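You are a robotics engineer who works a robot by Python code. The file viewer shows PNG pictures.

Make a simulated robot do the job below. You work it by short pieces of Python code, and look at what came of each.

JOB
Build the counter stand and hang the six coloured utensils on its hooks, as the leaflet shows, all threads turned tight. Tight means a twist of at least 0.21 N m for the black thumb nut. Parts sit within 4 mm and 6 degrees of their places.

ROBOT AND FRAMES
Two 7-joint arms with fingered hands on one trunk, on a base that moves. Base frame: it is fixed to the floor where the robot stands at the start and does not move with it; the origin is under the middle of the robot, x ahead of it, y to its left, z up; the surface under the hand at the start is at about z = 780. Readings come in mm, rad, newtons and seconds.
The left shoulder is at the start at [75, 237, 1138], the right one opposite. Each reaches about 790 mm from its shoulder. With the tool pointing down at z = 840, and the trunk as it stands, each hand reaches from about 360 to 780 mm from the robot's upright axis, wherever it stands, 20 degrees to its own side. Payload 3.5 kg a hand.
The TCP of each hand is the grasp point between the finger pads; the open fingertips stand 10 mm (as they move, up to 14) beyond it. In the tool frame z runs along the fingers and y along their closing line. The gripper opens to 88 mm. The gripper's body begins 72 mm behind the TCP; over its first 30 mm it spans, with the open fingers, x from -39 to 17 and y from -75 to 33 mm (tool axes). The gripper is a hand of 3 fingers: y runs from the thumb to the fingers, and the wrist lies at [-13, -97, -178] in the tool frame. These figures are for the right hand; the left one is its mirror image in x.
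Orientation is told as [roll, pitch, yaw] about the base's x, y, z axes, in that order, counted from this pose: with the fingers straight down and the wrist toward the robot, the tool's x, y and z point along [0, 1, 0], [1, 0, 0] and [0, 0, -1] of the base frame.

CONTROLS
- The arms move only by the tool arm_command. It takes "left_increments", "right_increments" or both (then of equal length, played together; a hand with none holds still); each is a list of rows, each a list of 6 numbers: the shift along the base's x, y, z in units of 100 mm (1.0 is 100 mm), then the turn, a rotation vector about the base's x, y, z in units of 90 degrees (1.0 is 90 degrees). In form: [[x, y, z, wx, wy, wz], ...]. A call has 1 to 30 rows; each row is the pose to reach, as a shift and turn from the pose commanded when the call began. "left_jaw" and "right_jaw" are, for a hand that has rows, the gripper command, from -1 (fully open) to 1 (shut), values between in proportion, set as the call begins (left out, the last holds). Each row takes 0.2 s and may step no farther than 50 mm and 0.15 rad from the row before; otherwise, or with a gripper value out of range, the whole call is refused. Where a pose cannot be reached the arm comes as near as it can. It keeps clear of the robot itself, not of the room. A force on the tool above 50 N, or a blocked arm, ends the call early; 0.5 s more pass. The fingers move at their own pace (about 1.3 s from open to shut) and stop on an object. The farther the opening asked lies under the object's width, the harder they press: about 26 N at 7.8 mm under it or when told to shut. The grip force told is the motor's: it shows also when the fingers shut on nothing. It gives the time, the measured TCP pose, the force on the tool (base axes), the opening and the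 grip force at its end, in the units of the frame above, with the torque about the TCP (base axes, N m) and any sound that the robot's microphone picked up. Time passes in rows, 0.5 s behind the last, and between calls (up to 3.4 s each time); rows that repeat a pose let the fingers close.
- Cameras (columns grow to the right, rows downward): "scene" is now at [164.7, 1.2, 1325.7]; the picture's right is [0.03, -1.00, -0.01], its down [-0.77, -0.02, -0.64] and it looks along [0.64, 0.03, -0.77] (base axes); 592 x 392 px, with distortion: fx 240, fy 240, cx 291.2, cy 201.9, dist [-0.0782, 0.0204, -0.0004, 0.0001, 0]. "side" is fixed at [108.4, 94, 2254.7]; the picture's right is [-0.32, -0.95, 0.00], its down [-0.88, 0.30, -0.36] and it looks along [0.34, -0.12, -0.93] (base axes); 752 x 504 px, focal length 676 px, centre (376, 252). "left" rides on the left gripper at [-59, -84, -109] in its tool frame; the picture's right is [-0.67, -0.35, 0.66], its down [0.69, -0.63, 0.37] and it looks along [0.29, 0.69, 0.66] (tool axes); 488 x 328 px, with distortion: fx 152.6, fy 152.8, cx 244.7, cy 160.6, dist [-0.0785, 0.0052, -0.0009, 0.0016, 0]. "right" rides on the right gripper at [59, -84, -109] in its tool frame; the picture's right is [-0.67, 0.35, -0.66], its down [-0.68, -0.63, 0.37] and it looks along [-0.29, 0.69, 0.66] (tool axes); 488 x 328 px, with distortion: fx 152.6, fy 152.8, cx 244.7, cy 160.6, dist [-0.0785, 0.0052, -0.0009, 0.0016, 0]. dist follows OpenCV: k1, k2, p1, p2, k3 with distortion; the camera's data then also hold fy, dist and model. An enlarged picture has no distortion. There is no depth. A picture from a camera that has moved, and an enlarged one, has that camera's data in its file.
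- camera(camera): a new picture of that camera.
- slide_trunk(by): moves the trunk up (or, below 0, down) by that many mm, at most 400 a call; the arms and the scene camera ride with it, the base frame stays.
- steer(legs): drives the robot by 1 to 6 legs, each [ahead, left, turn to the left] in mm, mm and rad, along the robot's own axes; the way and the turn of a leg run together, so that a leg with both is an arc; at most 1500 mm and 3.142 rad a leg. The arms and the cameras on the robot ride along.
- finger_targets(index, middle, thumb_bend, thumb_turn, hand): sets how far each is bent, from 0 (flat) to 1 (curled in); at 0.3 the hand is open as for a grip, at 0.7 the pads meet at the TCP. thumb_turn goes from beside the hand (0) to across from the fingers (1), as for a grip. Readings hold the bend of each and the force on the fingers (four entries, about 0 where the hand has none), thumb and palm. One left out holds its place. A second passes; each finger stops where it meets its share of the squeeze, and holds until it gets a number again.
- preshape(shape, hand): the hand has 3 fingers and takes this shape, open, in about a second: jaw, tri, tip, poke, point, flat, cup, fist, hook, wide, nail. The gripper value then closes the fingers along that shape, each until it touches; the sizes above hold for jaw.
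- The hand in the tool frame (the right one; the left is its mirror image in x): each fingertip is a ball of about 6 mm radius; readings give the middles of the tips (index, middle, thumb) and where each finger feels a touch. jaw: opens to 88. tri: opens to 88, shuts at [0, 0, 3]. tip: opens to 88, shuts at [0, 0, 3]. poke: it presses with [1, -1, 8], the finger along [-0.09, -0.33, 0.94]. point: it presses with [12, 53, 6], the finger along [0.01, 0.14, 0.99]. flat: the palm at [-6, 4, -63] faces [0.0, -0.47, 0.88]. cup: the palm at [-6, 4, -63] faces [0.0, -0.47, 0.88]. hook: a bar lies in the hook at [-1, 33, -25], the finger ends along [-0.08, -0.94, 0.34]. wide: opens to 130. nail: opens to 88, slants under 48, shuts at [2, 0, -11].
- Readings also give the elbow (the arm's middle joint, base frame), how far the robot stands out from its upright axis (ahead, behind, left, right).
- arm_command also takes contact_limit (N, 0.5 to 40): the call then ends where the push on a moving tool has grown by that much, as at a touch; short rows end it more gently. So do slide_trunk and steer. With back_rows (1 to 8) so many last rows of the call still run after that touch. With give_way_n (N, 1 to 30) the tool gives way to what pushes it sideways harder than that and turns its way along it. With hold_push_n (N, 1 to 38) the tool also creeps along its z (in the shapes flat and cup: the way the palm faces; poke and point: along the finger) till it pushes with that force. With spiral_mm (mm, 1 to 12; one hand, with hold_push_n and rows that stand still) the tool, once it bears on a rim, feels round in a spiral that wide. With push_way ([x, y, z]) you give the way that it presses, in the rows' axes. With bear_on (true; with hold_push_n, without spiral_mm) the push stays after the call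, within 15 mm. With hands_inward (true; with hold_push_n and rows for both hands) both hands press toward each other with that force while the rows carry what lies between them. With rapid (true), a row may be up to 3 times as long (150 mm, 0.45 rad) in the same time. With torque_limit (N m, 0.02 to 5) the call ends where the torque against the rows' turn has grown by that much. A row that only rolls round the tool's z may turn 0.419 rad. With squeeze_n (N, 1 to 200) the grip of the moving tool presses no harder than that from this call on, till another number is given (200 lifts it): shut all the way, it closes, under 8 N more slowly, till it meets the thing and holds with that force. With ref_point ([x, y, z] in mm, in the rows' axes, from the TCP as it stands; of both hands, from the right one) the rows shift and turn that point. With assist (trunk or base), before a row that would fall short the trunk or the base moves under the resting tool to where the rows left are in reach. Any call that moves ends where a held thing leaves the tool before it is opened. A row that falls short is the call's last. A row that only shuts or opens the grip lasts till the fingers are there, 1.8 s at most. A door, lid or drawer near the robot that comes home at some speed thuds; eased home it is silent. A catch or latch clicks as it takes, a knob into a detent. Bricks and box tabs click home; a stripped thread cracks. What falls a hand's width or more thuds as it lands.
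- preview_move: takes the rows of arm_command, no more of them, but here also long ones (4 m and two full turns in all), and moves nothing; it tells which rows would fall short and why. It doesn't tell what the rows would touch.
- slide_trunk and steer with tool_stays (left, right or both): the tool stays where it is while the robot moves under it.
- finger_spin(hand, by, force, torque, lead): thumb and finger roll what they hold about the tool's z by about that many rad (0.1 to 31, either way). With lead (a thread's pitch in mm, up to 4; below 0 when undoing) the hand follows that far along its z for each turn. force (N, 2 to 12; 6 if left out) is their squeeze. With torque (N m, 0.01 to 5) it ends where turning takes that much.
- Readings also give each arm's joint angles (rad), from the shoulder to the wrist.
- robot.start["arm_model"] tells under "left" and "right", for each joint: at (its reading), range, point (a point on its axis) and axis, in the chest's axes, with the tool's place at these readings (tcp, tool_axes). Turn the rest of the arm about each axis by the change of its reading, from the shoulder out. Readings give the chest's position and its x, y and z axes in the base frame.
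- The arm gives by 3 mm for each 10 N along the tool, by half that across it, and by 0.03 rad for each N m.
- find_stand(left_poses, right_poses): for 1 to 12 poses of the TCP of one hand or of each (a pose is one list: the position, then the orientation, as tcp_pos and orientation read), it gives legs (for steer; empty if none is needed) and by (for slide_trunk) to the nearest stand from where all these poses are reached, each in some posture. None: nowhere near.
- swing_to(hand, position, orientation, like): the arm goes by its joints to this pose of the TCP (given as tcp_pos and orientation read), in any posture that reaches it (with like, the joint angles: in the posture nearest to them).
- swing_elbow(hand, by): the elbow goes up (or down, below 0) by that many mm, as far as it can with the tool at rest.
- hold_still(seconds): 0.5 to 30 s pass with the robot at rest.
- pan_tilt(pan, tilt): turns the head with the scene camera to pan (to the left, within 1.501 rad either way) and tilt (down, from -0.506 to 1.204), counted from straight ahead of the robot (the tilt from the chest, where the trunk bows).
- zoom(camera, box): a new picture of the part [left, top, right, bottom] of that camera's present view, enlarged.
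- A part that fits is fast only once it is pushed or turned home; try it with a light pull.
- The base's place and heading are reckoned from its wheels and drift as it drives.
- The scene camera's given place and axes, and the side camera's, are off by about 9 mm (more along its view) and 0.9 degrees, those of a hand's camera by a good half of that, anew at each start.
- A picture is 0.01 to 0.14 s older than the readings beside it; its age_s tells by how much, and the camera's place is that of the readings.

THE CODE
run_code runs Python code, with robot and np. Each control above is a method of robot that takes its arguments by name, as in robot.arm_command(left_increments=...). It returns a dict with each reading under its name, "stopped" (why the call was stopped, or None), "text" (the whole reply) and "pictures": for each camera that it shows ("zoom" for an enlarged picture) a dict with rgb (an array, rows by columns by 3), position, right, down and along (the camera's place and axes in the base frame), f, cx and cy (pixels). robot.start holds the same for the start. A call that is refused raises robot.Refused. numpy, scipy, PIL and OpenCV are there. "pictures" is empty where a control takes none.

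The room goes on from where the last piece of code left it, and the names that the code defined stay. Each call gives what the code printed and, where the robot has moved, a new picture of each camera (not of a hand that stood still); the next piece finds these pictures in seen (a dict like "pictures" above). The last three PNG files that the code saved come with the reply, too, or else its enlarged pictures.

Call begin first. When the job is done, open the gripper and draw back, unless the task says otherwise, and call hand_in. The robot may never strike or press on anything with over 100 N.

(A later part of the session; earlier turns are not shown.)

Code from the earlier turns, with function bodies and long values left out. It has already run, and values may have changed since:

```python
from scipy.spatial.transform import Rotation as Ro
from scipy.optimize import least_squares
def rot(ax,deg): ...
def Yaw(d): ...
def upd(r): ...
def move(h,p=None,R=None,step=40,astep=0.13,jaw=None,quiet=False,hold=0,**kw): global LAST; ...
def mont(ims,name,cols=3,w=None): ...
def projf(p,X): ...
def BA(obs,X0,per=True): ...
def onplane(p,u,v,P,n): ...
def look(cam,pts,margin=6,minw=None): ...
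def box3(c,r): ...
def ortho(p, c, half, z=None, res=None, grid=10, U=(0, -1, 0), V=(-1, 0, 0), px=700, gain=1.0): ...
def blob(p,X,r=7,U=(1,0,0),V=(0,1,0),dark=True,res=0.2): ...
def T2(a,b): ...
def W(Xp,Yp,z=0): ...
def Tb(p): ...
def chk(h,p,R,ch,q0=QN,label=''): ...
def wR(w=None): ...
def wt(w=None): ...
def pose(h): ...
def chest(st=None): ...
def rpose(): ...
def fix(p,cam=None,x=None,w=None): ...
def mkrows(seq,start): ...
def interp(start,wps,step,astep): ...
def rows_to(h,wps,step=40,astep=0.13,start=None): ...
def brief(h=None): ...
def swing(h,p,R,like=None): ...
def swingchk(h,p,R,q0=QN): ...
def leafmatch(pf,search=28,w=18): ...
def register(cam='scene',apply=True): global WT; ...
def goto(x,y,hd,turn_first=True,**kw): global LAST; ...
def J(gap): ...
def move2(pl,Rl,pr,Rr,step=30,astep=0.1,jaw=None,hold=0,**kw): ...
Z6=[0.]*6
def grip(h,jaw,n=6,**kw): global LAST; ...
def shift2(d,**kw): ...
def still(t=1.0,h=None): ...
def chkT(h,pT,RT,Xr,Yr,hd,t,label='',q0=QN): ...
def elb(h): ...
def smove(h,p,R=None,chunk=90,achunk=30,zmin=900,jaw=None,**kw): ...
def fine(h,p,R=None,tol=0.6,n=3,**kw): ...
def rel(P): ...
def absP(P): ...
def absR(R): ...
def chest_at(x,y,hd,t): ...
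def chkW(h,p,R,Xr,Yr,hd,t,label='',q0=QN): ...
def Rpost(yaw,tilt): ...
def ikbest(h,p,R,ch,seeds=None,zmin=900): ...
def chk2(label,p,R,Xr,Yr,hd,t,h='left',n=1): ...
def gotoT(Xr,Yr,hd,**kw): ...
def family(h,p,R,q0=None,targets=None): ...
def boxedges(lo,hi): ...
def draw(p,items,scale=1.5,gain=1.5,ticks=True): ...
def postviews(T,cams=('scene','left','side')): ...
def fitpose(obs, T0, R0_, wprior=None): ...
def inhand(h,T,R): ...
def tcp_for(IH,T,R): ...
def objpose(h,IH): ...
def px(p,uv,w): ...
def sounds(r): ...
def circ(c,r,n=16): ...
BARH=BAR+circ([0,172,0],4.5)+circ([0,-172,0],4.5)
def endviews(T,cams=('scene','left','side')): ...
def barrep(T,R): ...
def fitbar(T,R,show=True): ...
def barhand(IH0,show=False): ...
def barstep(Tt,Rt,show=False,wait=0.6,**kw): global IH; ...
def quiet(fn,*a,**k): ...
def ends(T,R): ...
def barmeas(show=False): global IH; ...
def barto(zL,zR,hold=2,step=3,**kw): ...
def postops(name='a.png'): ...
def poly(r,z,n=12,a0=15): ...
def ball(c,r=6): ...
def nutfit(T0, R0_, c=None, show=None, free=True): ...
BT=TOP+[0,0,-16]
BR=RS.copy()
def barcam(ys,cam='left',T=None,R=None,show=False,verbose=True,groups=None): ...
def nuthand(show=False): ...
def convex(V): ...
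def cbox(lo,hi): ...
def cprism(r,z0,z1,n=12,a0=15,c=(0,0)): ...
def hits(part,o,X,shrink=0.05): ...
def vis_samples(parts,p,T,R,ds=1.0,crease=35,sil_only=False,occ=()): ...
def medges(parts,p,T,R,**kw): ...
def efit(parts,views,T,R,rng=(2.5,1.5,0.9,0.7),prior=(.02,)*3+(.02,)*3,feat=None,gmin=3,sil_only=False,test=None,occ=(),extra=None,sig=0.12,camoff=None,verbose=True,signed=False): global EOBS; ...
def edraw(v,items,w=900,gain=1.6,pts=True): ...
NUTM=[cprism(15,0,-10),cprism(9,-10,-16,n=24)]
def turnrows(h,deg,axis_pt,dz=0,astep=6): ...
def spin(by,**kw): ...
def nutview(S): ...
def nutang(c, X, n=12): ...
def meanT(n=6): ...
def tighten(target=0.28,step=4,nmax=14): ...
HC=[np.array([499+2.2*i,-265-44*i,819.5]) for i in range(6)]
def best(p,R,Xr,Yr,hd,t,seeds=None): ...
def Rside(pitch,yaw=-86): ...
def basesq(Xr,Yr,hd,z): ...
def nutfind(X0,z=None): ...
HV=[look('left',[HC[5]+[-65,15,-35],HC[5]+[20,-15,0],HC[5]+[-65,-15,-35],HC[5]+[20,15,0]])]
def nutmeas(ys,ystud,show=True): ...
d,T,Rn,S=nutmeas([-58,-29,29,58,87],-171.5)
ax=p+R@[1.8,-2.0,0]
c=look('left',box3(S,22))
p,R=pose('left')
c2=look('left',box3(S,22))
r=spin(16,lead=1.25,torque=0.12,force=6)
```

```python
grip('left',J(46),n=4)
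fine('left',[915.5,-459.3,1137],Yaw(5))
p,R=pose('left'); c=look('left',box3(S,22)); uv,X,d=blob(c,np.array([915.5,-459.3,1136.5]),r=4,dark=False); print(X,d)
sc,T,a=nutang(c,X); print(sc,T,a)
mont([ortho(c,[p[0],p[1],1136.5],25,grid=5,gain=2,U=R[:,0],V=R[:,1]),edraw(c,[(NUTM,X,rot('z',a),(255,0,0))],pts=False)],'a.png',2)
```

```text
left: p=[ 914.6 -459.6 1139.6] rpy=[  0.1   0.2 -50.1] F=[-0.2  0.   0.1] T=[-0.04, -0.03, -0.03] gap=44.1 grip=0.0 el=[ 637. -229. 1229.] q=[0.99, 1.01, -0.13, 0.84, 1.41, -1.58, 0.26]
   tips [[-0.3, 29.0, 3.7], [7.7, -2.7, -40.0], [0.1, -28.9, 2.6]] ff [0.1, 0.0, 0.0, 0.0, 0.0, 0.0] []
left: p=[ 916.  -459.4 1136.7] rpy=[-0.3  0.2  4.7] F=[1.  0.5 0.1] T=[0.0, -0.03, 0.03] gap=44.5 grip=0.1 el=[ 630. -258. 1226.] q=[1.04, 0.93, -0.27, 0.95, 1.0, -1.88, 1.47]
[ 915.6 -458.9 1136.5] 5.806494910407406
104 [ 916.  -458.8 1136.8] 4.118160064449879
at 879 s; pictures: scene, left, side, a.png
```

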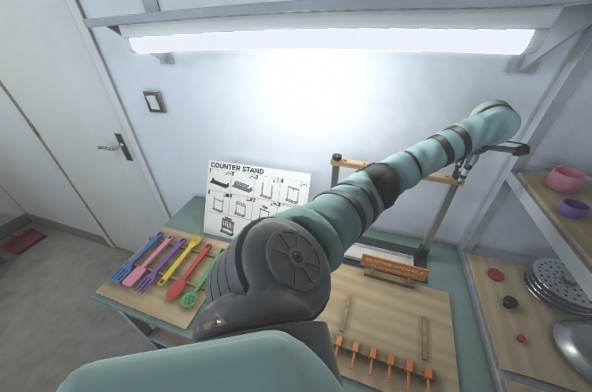

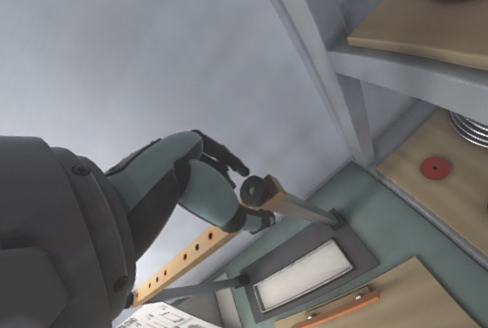

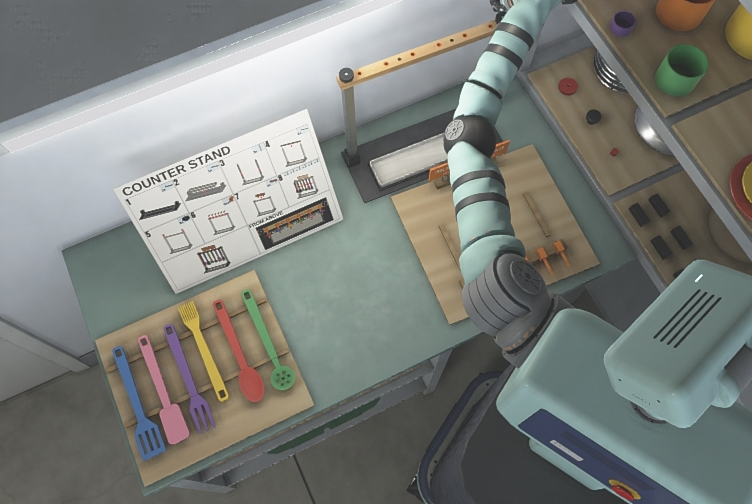

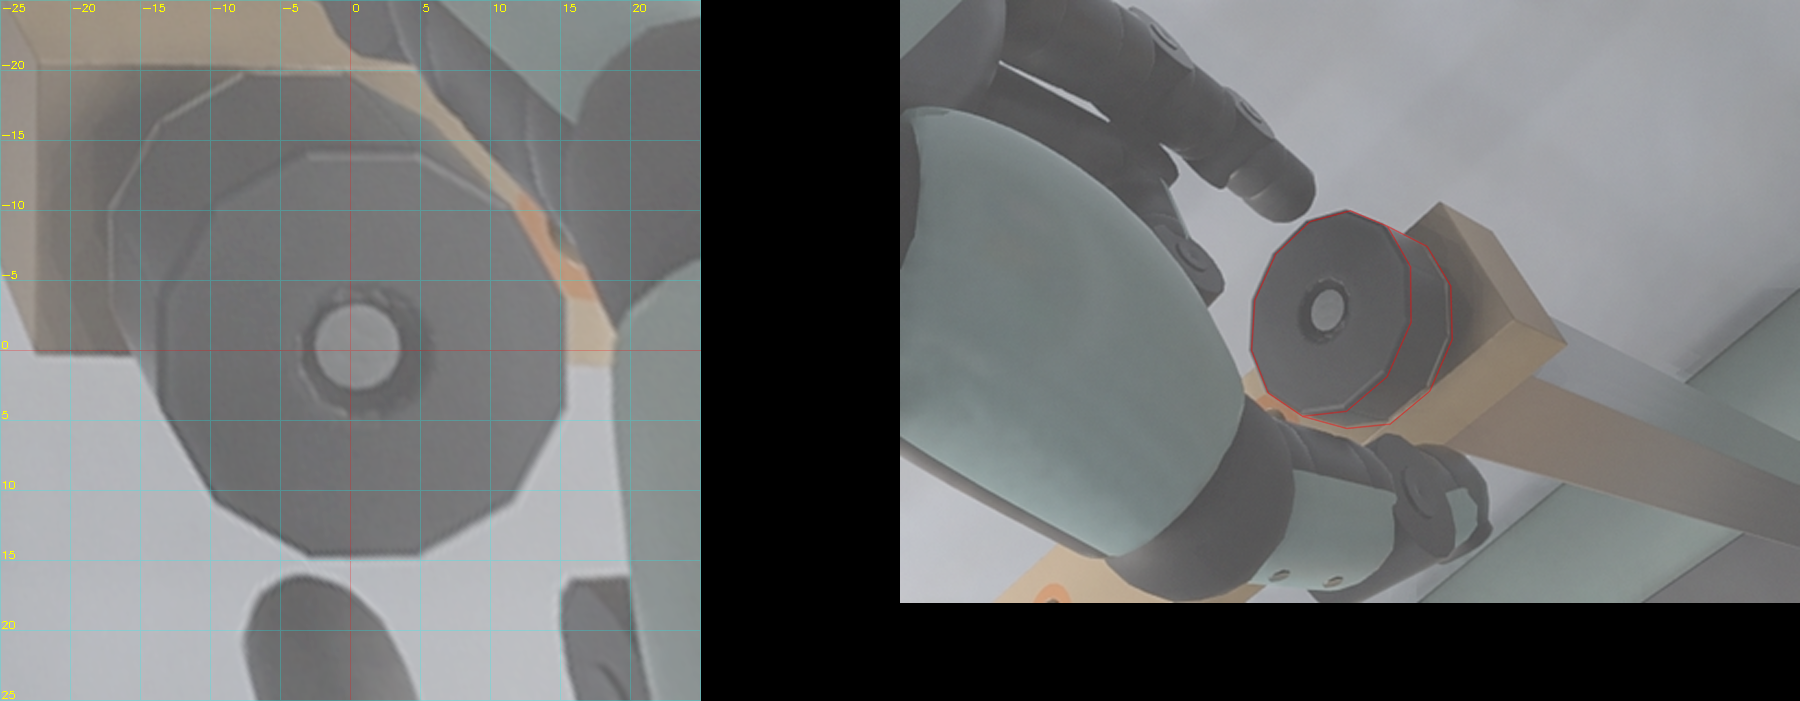

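```python
p,R=pose('left'); fine('left',[p[0],p[1]+0.5,1134.7],Yaw(4.3))
grip('left',1,n=8,squeeze_n=26)
tighten(target=0.295,step=4,nmax=12)
print([upd(robot.hold_still(seconds=0.5))['left_wrist_torque'][2] for i in range(4)])
nutview(S)
```

```text
left: p=[ 915.9 -459.2 1133.2] rpy=[-0.2  0.3  4.2] F=[1.1 0.2 1.2] T=[0.04, 0.0, 0.04] gap=44.5 grip=0.0 el=[ 628. -259. 1222.] q=[1.04, 0.93, -0.27, 0.95, 1.0, -1.87, 1.46]
left: p=[ 916.1 -458.9 1133. ] rpy=[-0.2  0.3  4.2] F=[ 0.   1.2 -0.3] T=[0.04, -0.02, 0.03] gap=19.6 grip=25.7 el=[ 628. -259. 1222.] q=[1.04, 0.93, -0.27, 0.95, 1.0, -1.87, 1.46]
   tips [[0.4, 16.8, 2.4], [7.4, -2.9, -49.0], [-0.3, -18.9, 1.4]] ff [25.4, 0.0, 0.0, 0.0, 25.3, 0.0] [('left_touch', [[-0.6, 13.9, 3.4], None, [1.0, -15.5, 2.1]])]
0 yaw 0.5 Tz [0.05] F [-0.1, 0.8, 0.4] tips [0.4, 16.8, 2.4] [-1.9, -18.7, 2.7] touch [[0.2, 14.0, 2.8], None, [-0.9, -15.0, 1.7]] ff 25.5 None
1 yaw -3.5 Tz [0.12] F [-0.8, 1.9, -0.5] tips [0.4, 16.8, 2.4] [-3.0, -18.8, 2.4] touch [[-0.5, 14.0, 2.6], None, [-1.9, -15.0, 2.3]] ff 25.7 None
2 yaw -7.2 Tz [0.2, 0.21, 0.2] F [1.6, 2.7, -0.1] tips [0.4, 16.8, 2.4] [-2.3, -18.2, 1.8] touch [[-0.2, 13.7, 3.2], None, [-2.1, -14.8, 1.6]] ff 27.8 None
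3 yaw -10.9 Tz [0.24, 0.22, 0.24] F [0.8, 0.2, -0.1] tips [0.4, 16.8, 2.4] [0.1, -18.3, 2.2] touch [[0.4, 14.2, 2.8], None, [1.3, -15.6, 2.7]] ff 27.7 None
4 yaw -15.3 Tz [0.25, 0.25, 0.26] F [0.4, -0.5, -0.3] tips [0.4, 16.8, 2.4] [0.1, -18.3, 2.2] touch [[0.7, 13.9, 2.5], None, [1.1, -15.0, 2.3]] ff 27.7 None
5 yaw -19.1 Tz [0.27, 0.24, 0.28] F [0.5, -1.5, -0.1] tips [0.4, 16.8, 2.4] [0.1, -18.3, 2.2] touch [[0.2, 14.1, 3.2], None, [0.8, -15.1, 2.1]] ff 28.4 None
6 yaw -23.1 Tz [0.21, 0.25, 0.2] F [0.0, -3.3, 0.1] tips [0.4, 16.8, 2.4] [-1.1, -19.1, 1.9] touch [[0.4, 13.2, 3.1], None, [0.1, -15.5, 2.1]] ff 26.4 None
7 yaw -27.1 Tz [0.29, 0.26, 0.3] F [1.0, -2.7, 1.5] tips [-0.2, 16.2, 3.5] [-2.4, -18.0, 1.7] touch [[-0.3, 14.1, 3.5], None, [-0.4, -15.1, 2.2]] ff 28.5 None
8 yaw -31.2 Tz [0.35, 0.31, 0.34] F [0.1, -1.7, 2.1] tips [-0.2, 16.2, 3.5] [-1.0, -18.1, 2.4] touch [[0.4, 13.8, 2.9], None, [-0.1, -15.0, 2.1]] ff 29.2 None
[0.32, 0.33, 0.32, 0.33]
at 901 s; pictures: scene, left, side, a.png
```

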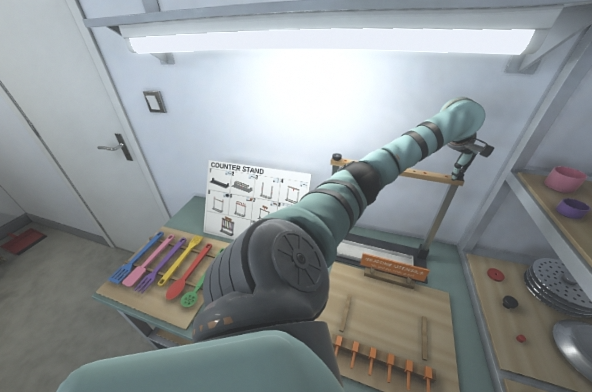

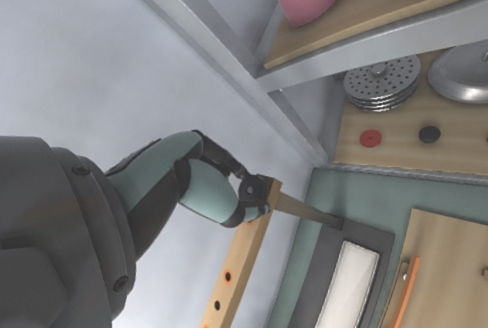

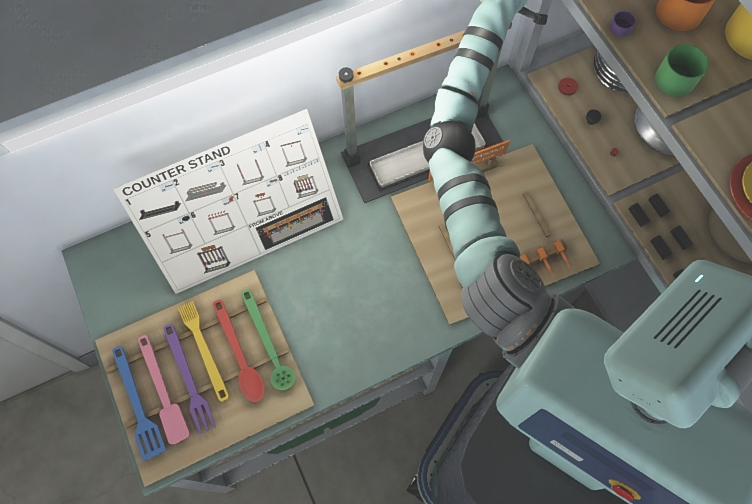

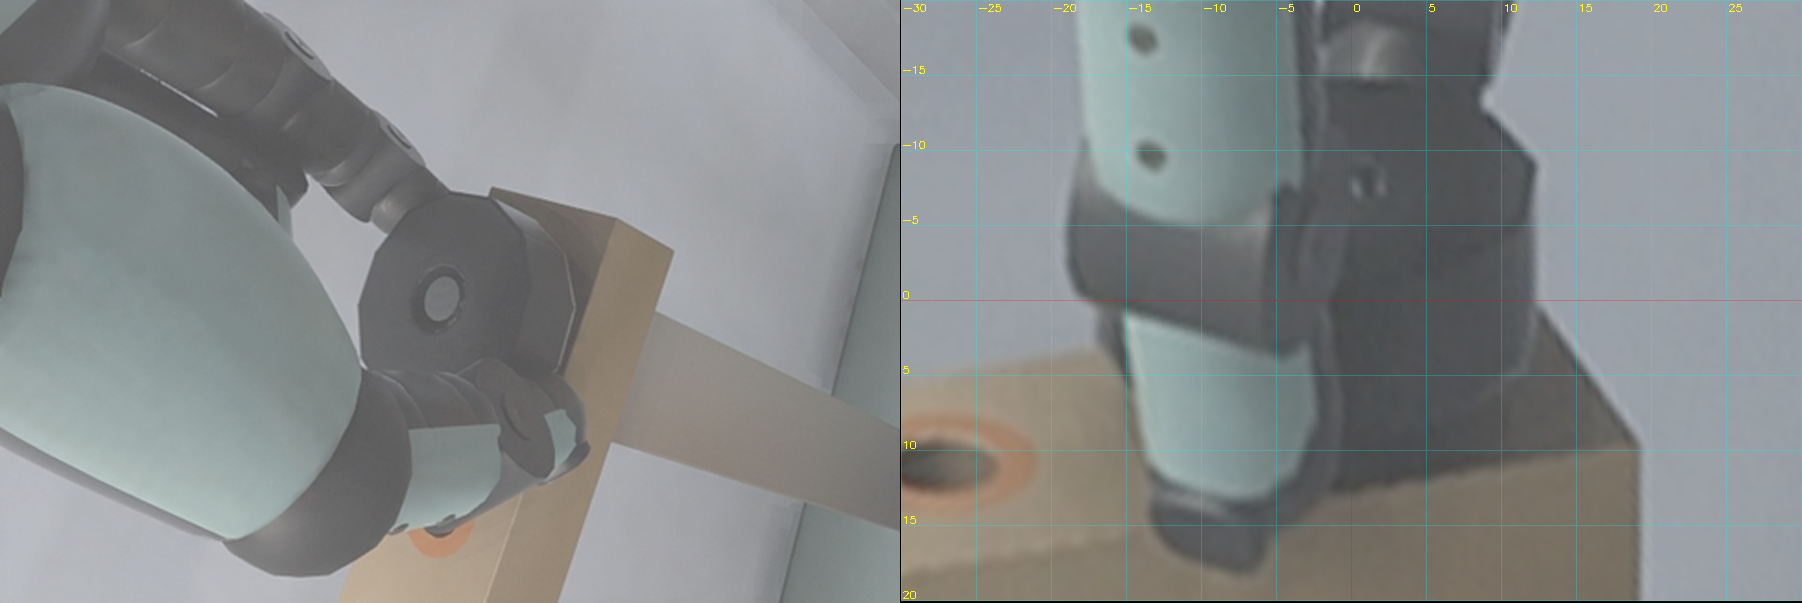

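```python
grip('left',J(48),n=6)
p,R=pose('left')
move('left',p+[0,0,30],R,step=10,contact_limit=6)
c=look('left',box3(S,22)); print(nutang(c,np.array([915.6,-458.9,1136.5])))
smove('left',[780,-400,1150],Yaw(-40))
T,R_,V=barcam([145,87,58,29,-29,-58,-87,-145],cam='side',groups=[[145,87,58,29],[-29,-58,-87,-145]])
T,R_,V2=barcam([145,87,58,29,-29,-58,-87,-145],cam='left',groups=[[145,87,58,29],[-29,-58,-87,-145]])
mont([draw(v,[(BARH,BT,BR,(255,0,0))],scale=900/v['rgb'].shape[1]) for v in V+V2],'a.png',2)
```

```text
left: p=[ 917.8 -457.4 1133.8] rpy=[ -0.6   0.  -31.6] F=[ 0.6 -1.   0.1] T=[0.0, 0.02, 0.0] gap=47.9 grip=0.0 el=[ 633. -222. 1217.] q=[0.94, 1.01, -0.17, 0.98, 1.24, -1.59, 0.69]
   tips [[0.6, 29.8, 4.4], [7.9, -2.9, -40.2], [-0.7, -30.6, 1.4]] ff [0.0, 0.0, 0.0, 0.0, 0.1, 0.0] []
left: p=[ 917.1 -460.1 1162.5] rpy=[ -0.6   0.  -31.6] F=[ 0.4 -0.2 -0.7] T=[0.0, -0.01, 0.03] gap=47.9 grip=0.1 el=[ 634. -228. 1232.] q=[1.01, 1.02, -0.17, 0.95, 1.27, -1.66, 0.7]
(np.int64(103), array([ 914. , -459.1, 1137.3]), np.float64(10.039934116338738))
left: p=[ 781.  -398.7 1150.2] rpy=[  0.1   0.  -40.1] F=[0.2 0.6 0.4] T=[0.0, 0.02, 0.01] gap=47.8 grip=0.1 el=[ 618.  -90. 1204.] q=[0.42, 1.26, 0.06, 1.79, 1.6, -1.8, 1.08]
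barcam side [np.float64(145.0), np.float64(87.0), np.float64(58.0), np.float64(29.0), np.float64(-29.0), np.float64(-58.0), np.float64(-87.0)] rms 0.06 dT [ 1.5 -1.1 -0.2] drot [ 0.  -0.  -0.2]
barcam left [np.float64(87.0), np.float64(58.0), np.float64(29.0), np.float64(-29.0), np.float64(-58.0)] rms 2.14 dT [ 4.8  1.4 -1.9] drot [0.8 0.  1. ]
at 907 s; pictures: scene, left, side, a.png
```

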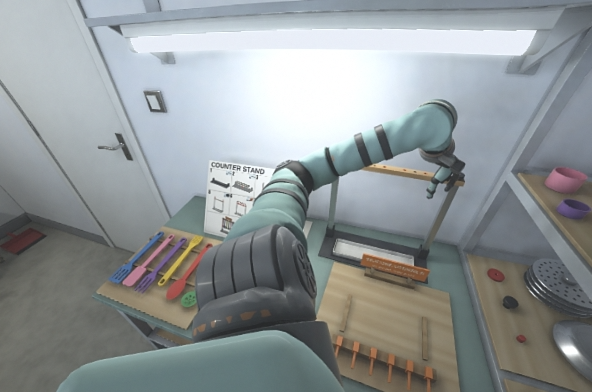

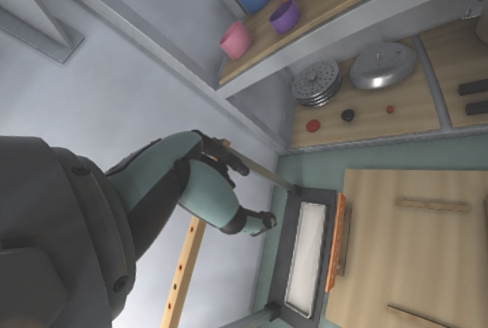

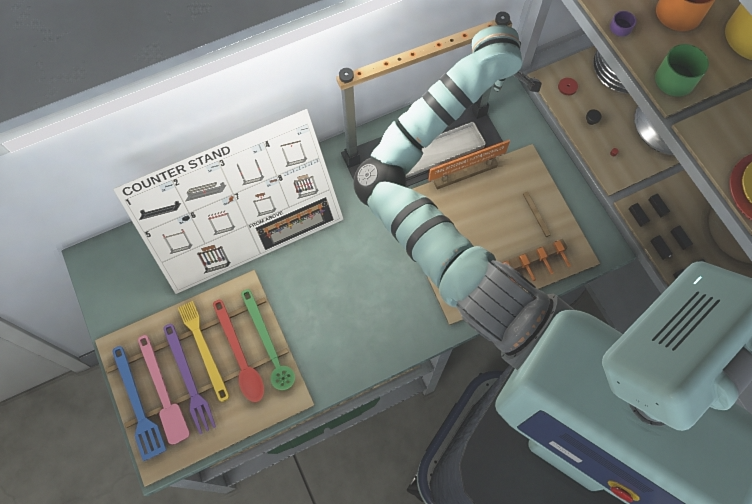

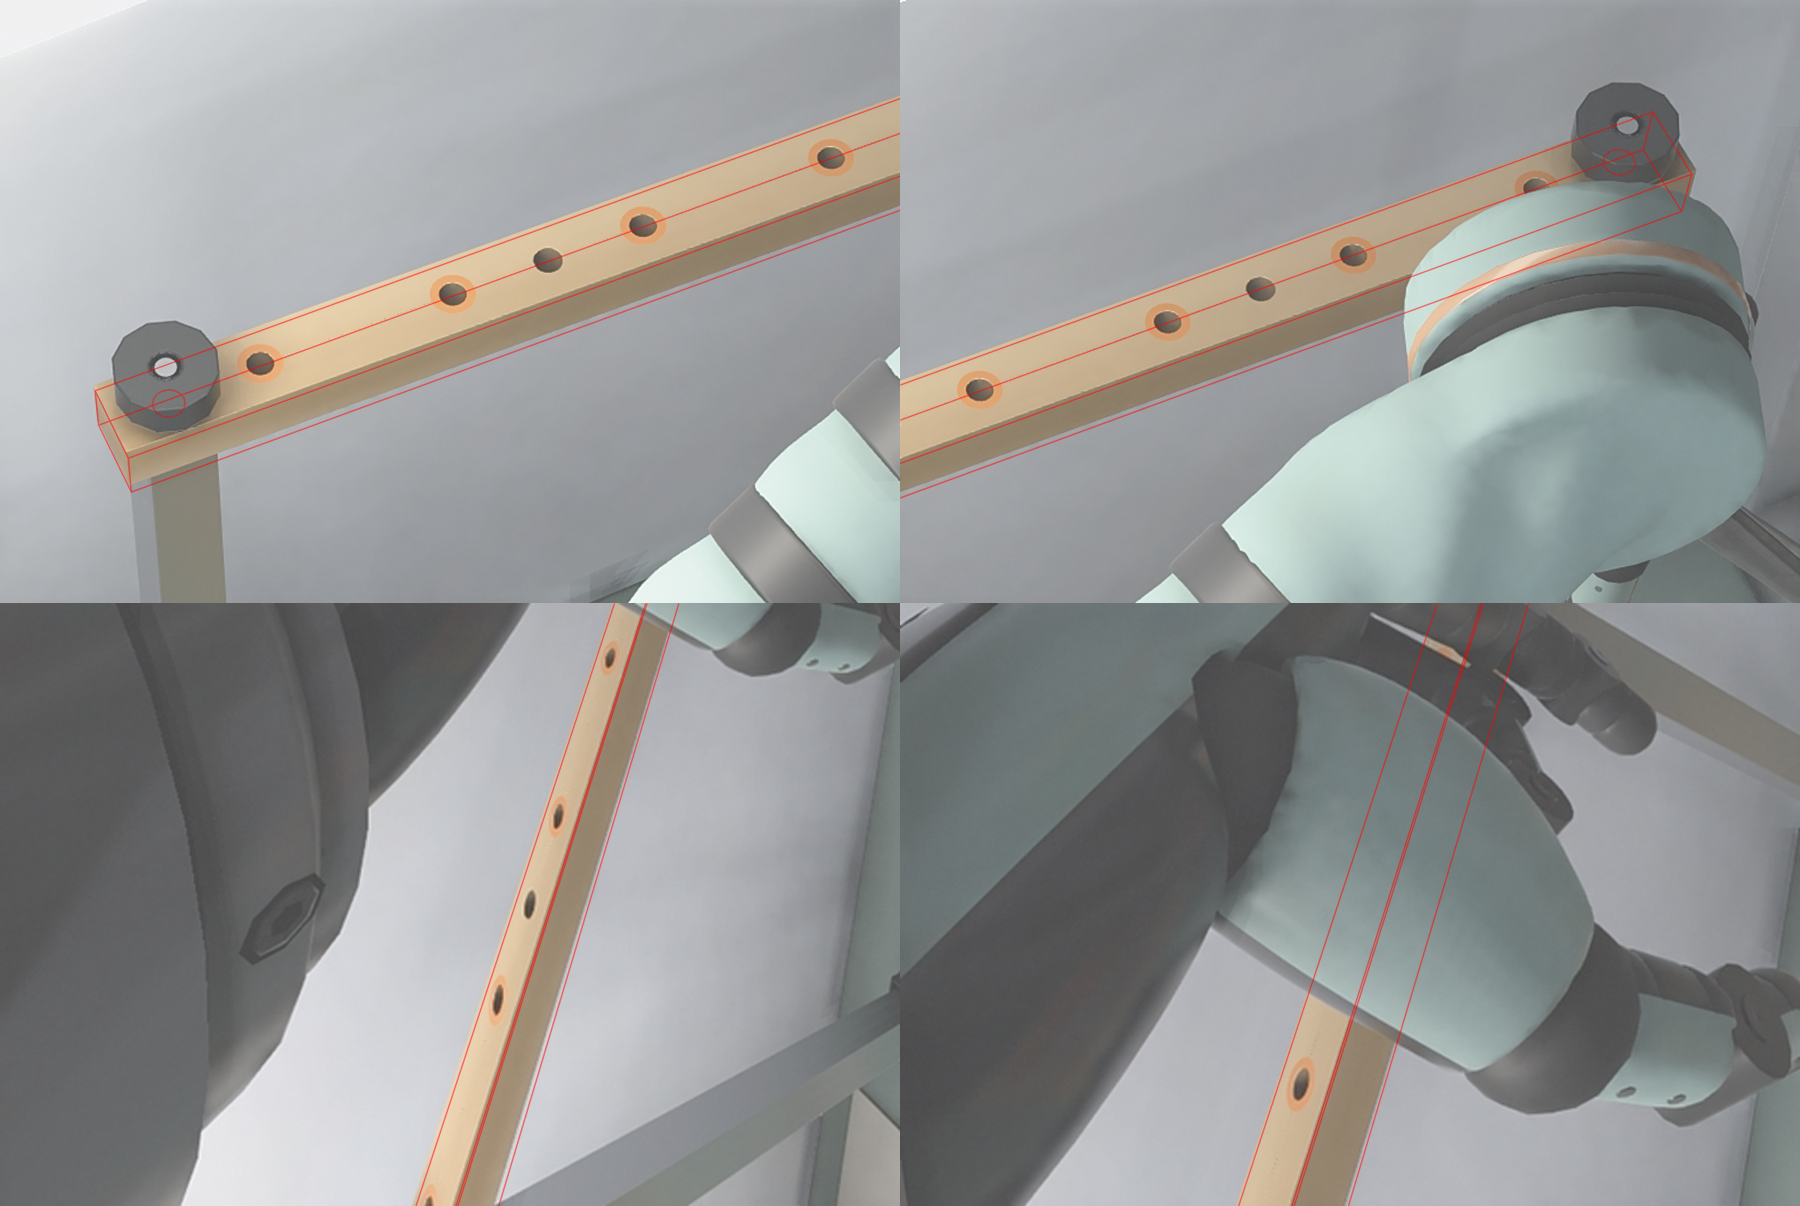

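```python
HY=2.86
smove('left',[660,-400,1050],Rside(10,-70))
smove('left',HC[2]+[10,0,80],Rside(20,HY-90),jaw=J(34))
def hv(i,cam='left'): return look(cam,[HC[i]+[x,y,z] for x in(-58,20) for y in(-12,12) for z in(-25,3)],4)
HV2=[hv(1),hv(2),hv(3),hv(0)]
mont([draw(x,[],scale=900/488,gain=1.7) for x in HV2],'a.png',2)
```

```text
left: p=[ 661.1 -402.9 1051.8] rpy=[  9.7   0.2 -69.5] F=[0.4 1.1 0.1] T=[0.02, -0.04, -0.01] gap=47.8 grip=0.0 el=[ 571.  -51. 1135.] q=[0.09, 1.09, 0.07, 2.21, 1.41, -1.63, 0.72]
left: p=[ 513.8 -355.8  897.1] rpy=[ 19.8   0.2 -87.5] F=[-0.4 -0.1 -0.1] T=[0.03, 0.01, -0.01] gap=31.3 grip=0.0 el=[ 427.   23. 1058.] q=[-0.41, 0.75, -0.24, 2.42, 0.58, -1.22, 0.27]
at 913 s; pictures: scene, left, side, a.png
```

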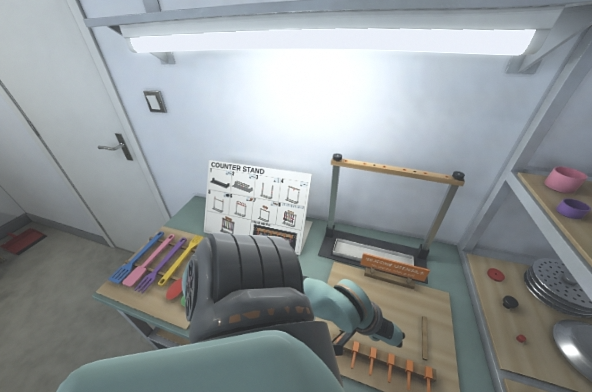

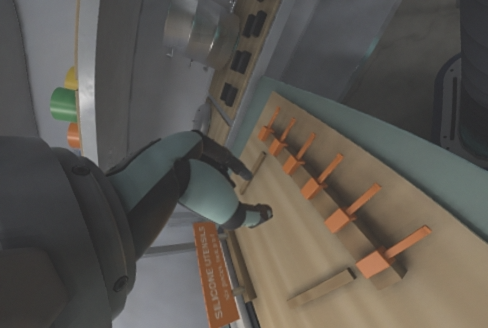

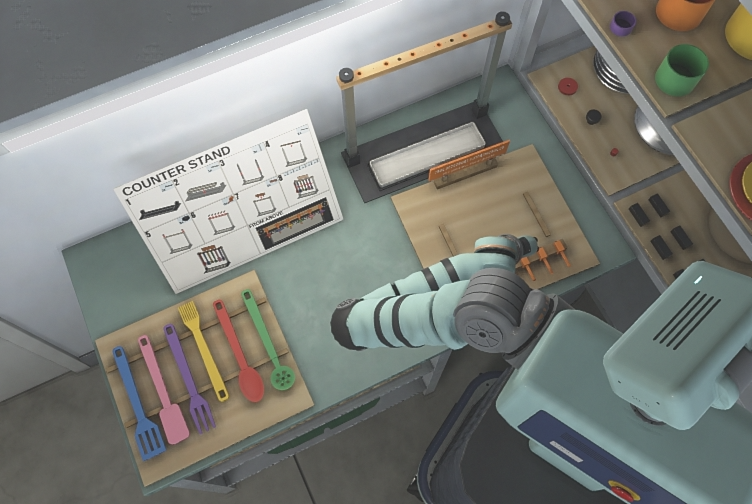

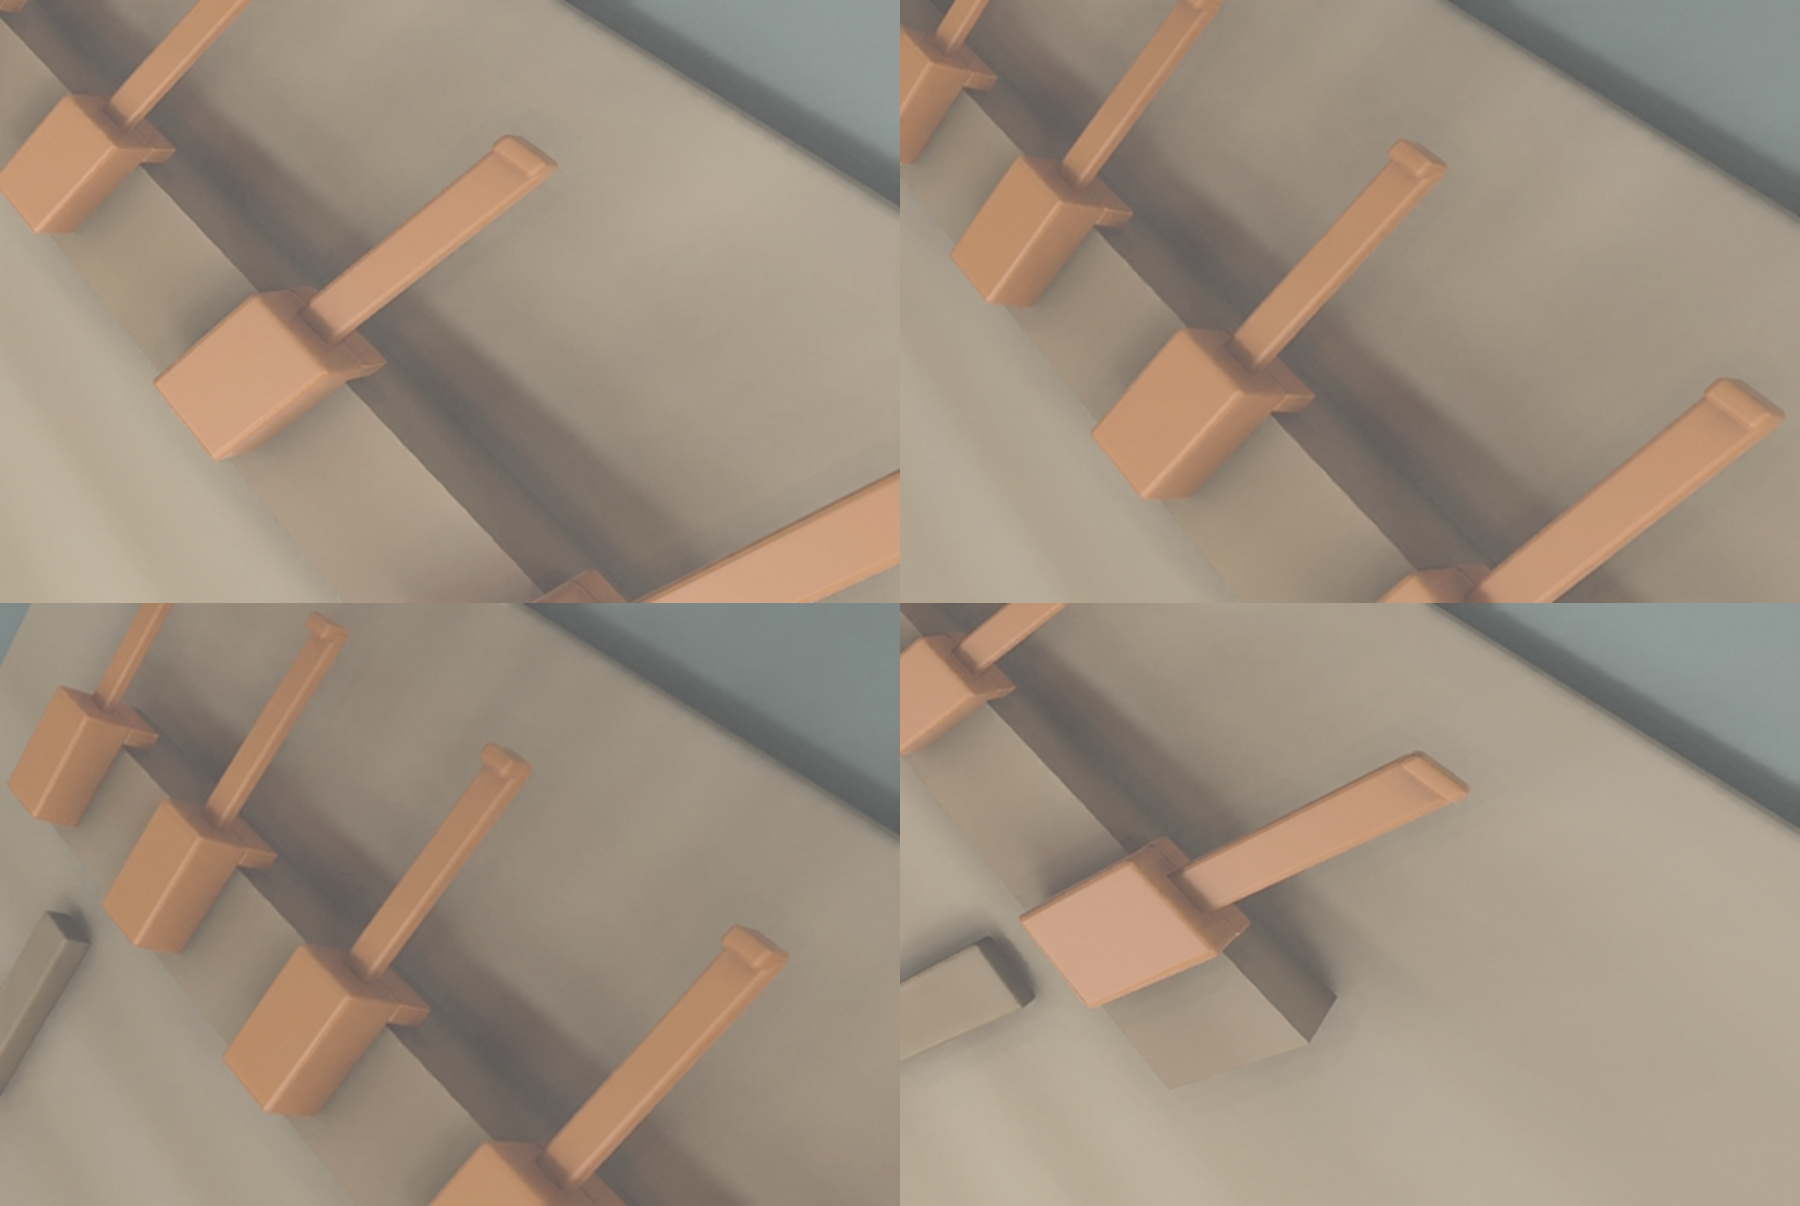

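```python
RH=rot('z',HY)
def hookparts(g,peg=False):
    # origin: block underside, on the bar's front face line x=0 (lip inner face); x back, y left, z up
    Lb,Wb,Hb,tl,hl,wa,za,ta,La,tt,ht,inc=g
    P=[cbox([-tl,-Wb/2,0],[Lb,Wb/2,Hb]),cbox([-tl,-Wb/2,-hl],[0,Wb/2,0])]
    s=np.tan(np.radians(inc))
    P.append(convex([[-tl-d,y,z+d*s] for d in(0,La) for y in(-wa/2,wa/2) for z in(za-ta,za)]))
    P.append(convex([[-tl-d,y,z+d*s] for d in(La-tt,La) for y in(-wa/2,wa/2) for z in(za,za+ht)]))
    return P
g0=np.array([21,14,12,3,7,7,7,4,42,3,2,0.])
org=lambda i: HC[i]+RH@[-9,0,-12]
v=HV2[2]
im1=ortho(v,HC[3]+RH@[-20,7,-5],(45,22),U=RH@[-1,0,0],V=(0,0,-1),grid=5,px=1300,gain=1.6)
im2=ortho(HV2[3],HC[0]+RH@[-20,0,0],(45,22),U=RH@[-1,0,0],V=RH@[0,1,0],grid=5,px=1300,gain=1.6)
mont([im1,im2],'a.png',1)
mont([draw(x,[(medges(hookparts(g0),x,org(i),RH),org(i),RH,(0,0,255)) for i in range(6)],scale=900/488,gain=1.7) for x in HV2[1:3]+HV],'b.png',2)
```

```text
at 913 s; pictures: a.png, b.png
```

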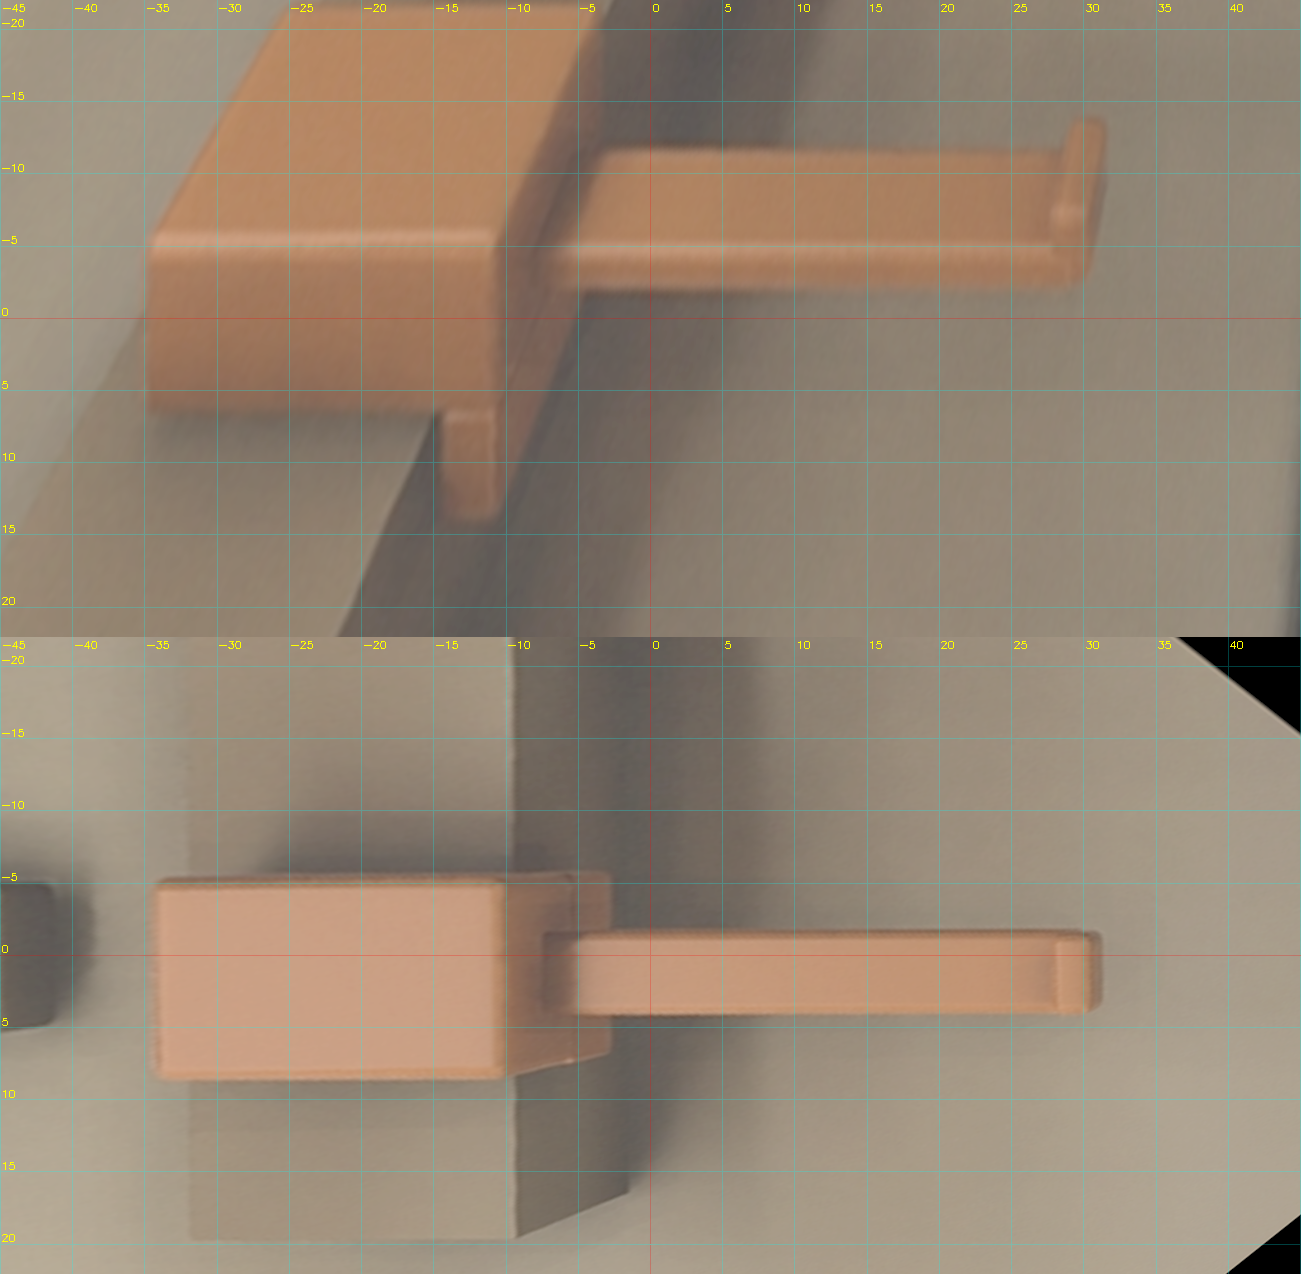

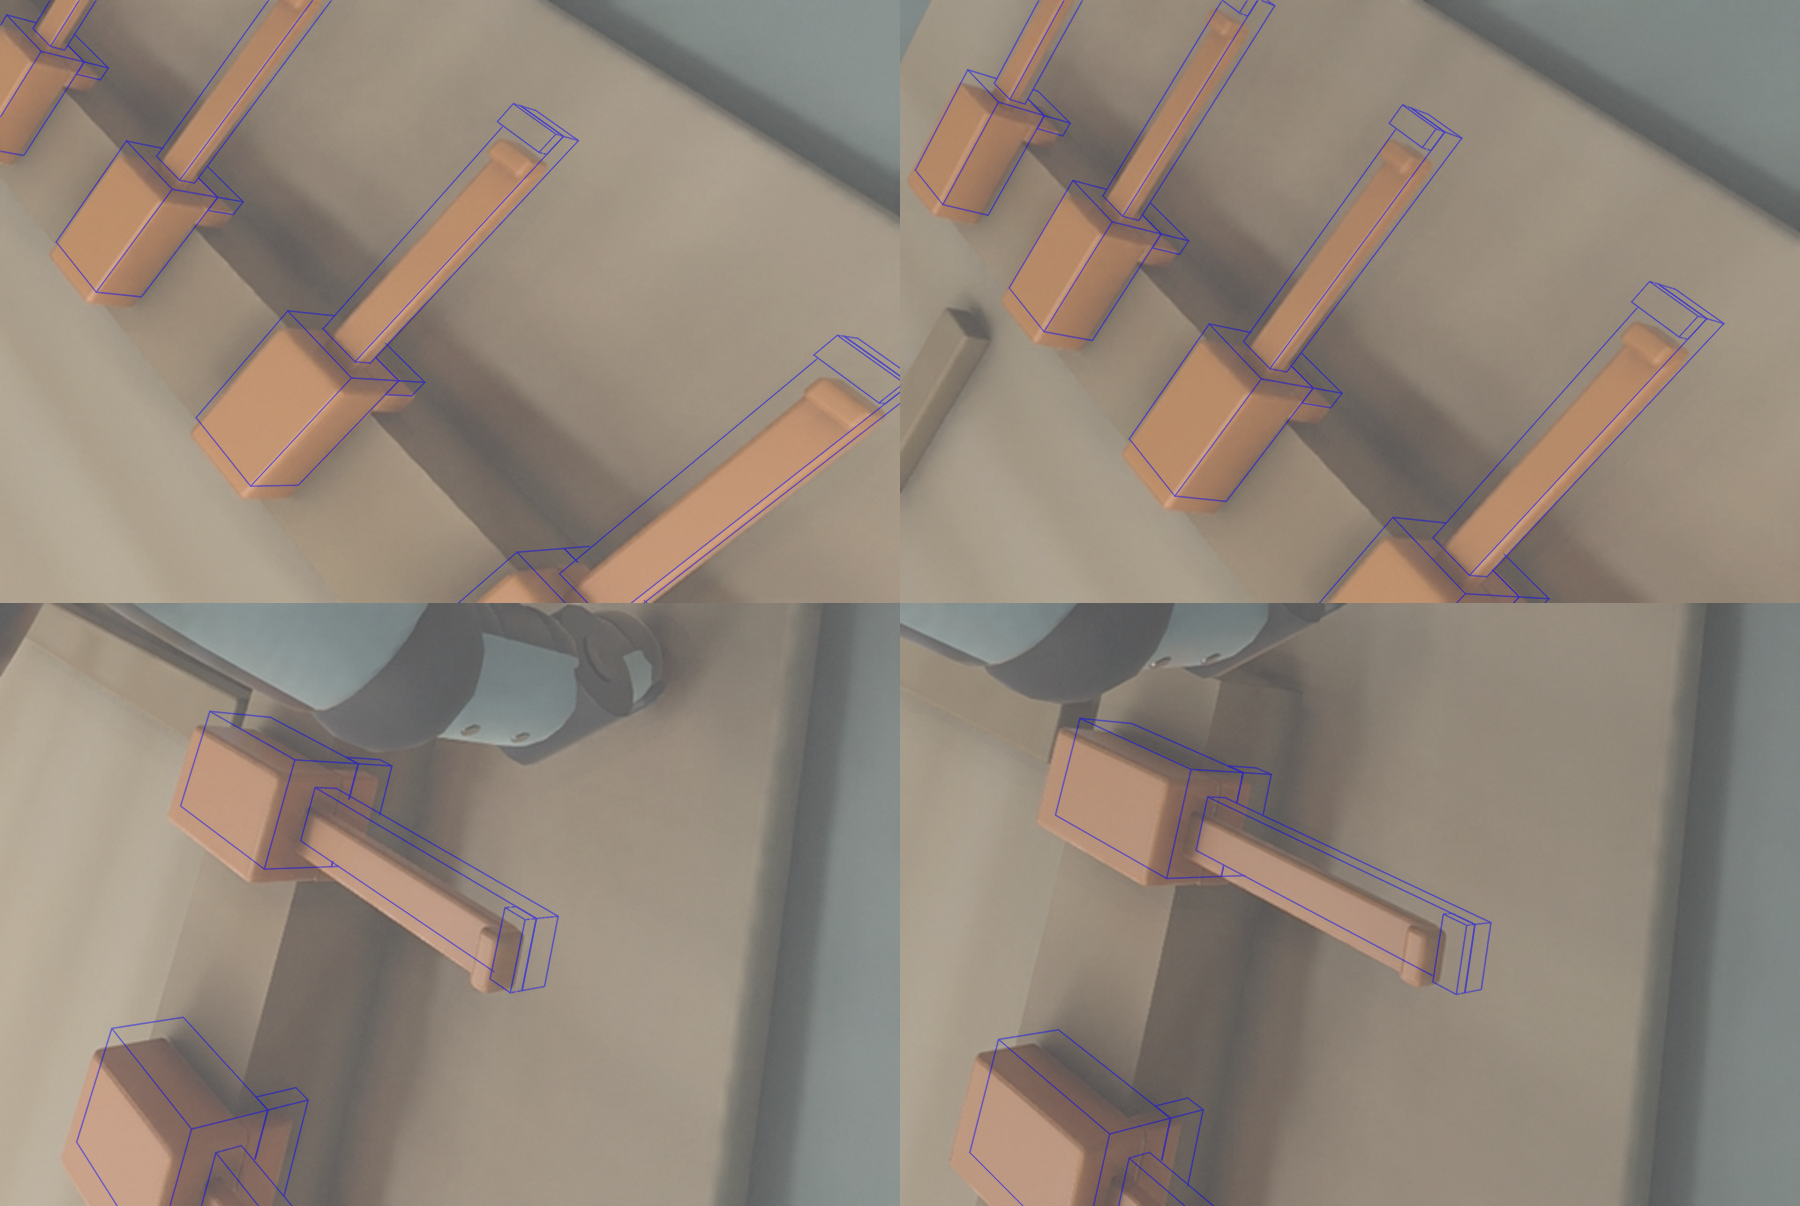

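```python
def orange(im): 
    s=im.sum(-1)+30; return 600*(im[...,0]-im[...,1])/s
def hookparts(g,peg=None):
    Lb,Wb,Hb,tl,hl,wa,za,ta,La,tt,ht=g[:11]
    P=[cbox([-tl,-Wb/2,0],[Lb,Wb/2,Hb]),cbox([-tl,-Wb/2,-hl],[0,Wb/2,0]),cbox([-tl-La,-wa/2,za-ta],[-tl,wa/2,za]),cbox([-tl-La,-wa/2,za],[-tl-La+tt,wa/2,za+ht])]
    if peg: P.append(cprism(peg[1],0,-peg[2],n=16,c=(peg[0],0)))
    return P
g=np.array([20.4,14,12,3.6,8,6,7.5,3,39.5,2.5,2])
sets=[([HV2[0]],1),([HV2[1]],2),([HV2[2]],3),([HV2[3]],0),([HV[0]],5),([HV[1]],5)]
poses=[(org(i)+RH@[3,1.5,0],RH) for _,i in sets]
gp=g.copy()
for it in range(3):
    M=hookparts(g); OB=[]
    for k,(vs,i) in enumerate(sets):
        poses[k]=efit(M,vs,*poses[k],feat=orange,signed=True,sil_only=True,gmin=2,prior=(.2,.2,.2,.3,.3,.1),rng=(2,1.2,0.8),verbose=False); OB.append(EOBS[0])
    # linear sensitivity of each sample to the sizes
    def owner(P):
        out=[]
        for x in P:
            for j,pt in enumerate(M):
                lo,hi=pt['V'].min(0),pt['V'].max(0)
                if (x>lo-1e-6).all() and (x<hi+1e-6).all() and (np.isclose(x,lo)|np.isclose(x,hi)).sum()>=2: out.append((j,(x-lo)/(hi-lo))); break
        return out
    OW=[owner(o[1]) for o in OB]
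    def boxes(g):
        Lb,Wb,Hb,tl,hl,wa,za,ta,La,tt,ht=g
        return np.array([[[-tl,-Wb/2,0],[Lb,Wb/2,Hb]],[[-tl,-Wb/2,-hl],[0,Wb/2,0]],[[-tl-La,-wa/2,za-ta],[-tl,wa/2,za]],[[-tl-La,-wa/2,za],[-tl-La+tt,wa/2,za+ht]]])
    def f(x):
        B=boxes(x[:11]); out=[]
        for k,(o,ow) in enumerate(zip(OB,OW)):
            j=np.array([a for a,b in ow]); w=np.array([b for a,b in ow]); P=B[j,0]+w*(B[j,1]-B[j,0]); d=x[11+6*k:17+6*k]
            T=poses[k][0]+d[:3]; R=Ro.from_rotvec(d[3:]/100).as_matrix()@poses[k][1]
            out+=[((projf(o[0],T+P@R.T)-o[2])*o[3]).sum(1)/o[4]/0.2,[(T[2]-808)/0.7],R[:2,2]*57/0.7]
        return np.concatenate(out+[(x[:11]-gp)/1.5])
    s_=least_squares(f,np.r_[g,np.zeros(6*len(sets))],loss='soft_l1'); g=s_.x[:11]
    for k in range(len(sets)): d=s_.x[11+6*k:17+6*k]; poses[k]=(poses[k][0]+d[:3],Ro.from_rotvec(d[3:]/100).as_matrix()@poses[k][1])
    print(np.round(g,1))
for (T,R),(vs,i) in zip(poses,sets): print(i,T,np.degrees(Ro.from_matrix(R).as_rotvec()))
M=hookparts(g)
mont([draw(vs[0],[(medges(M,vs[0],T,R),T,R,(0,0,255))],scale=900/488,gain=1.7) for (T,R),(vs,i) in list(zip(poses,sets))[1:5]],'b.png',2)
```

```text
[20.7 13.9 11.5  3.6  7.7  5.9  5.9  2.4 40.   2.6  1.9]
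[20.7 13.9 11.3  3.6  7.8  5.9  5.6  2.3 40.1  2.6  1.9]
[20.7 13.9 11.3  3.6  7.9  6.   5.5  2.2 40.2  2.7  1.8]
1 [ 495.3 -308.1  808. ] [-0.   1.1  2.6]
2 [ 497.9 -353.   807.5] [-0.5  0.5  2.4]
3 [ 500.3 -397.5  807.6] [-1.1  0.2  2.3]
0 [ 492.9 -263.7  808.2] [-0.3  1.2  3.1]
5 [ 502.3 -483.3  809.6] [0.9 1.5 3.6]
5 [ 505.  -482.8  808.3] [ 0.4 -0.2  2.9]
at 913 s; pictures: b.png
```

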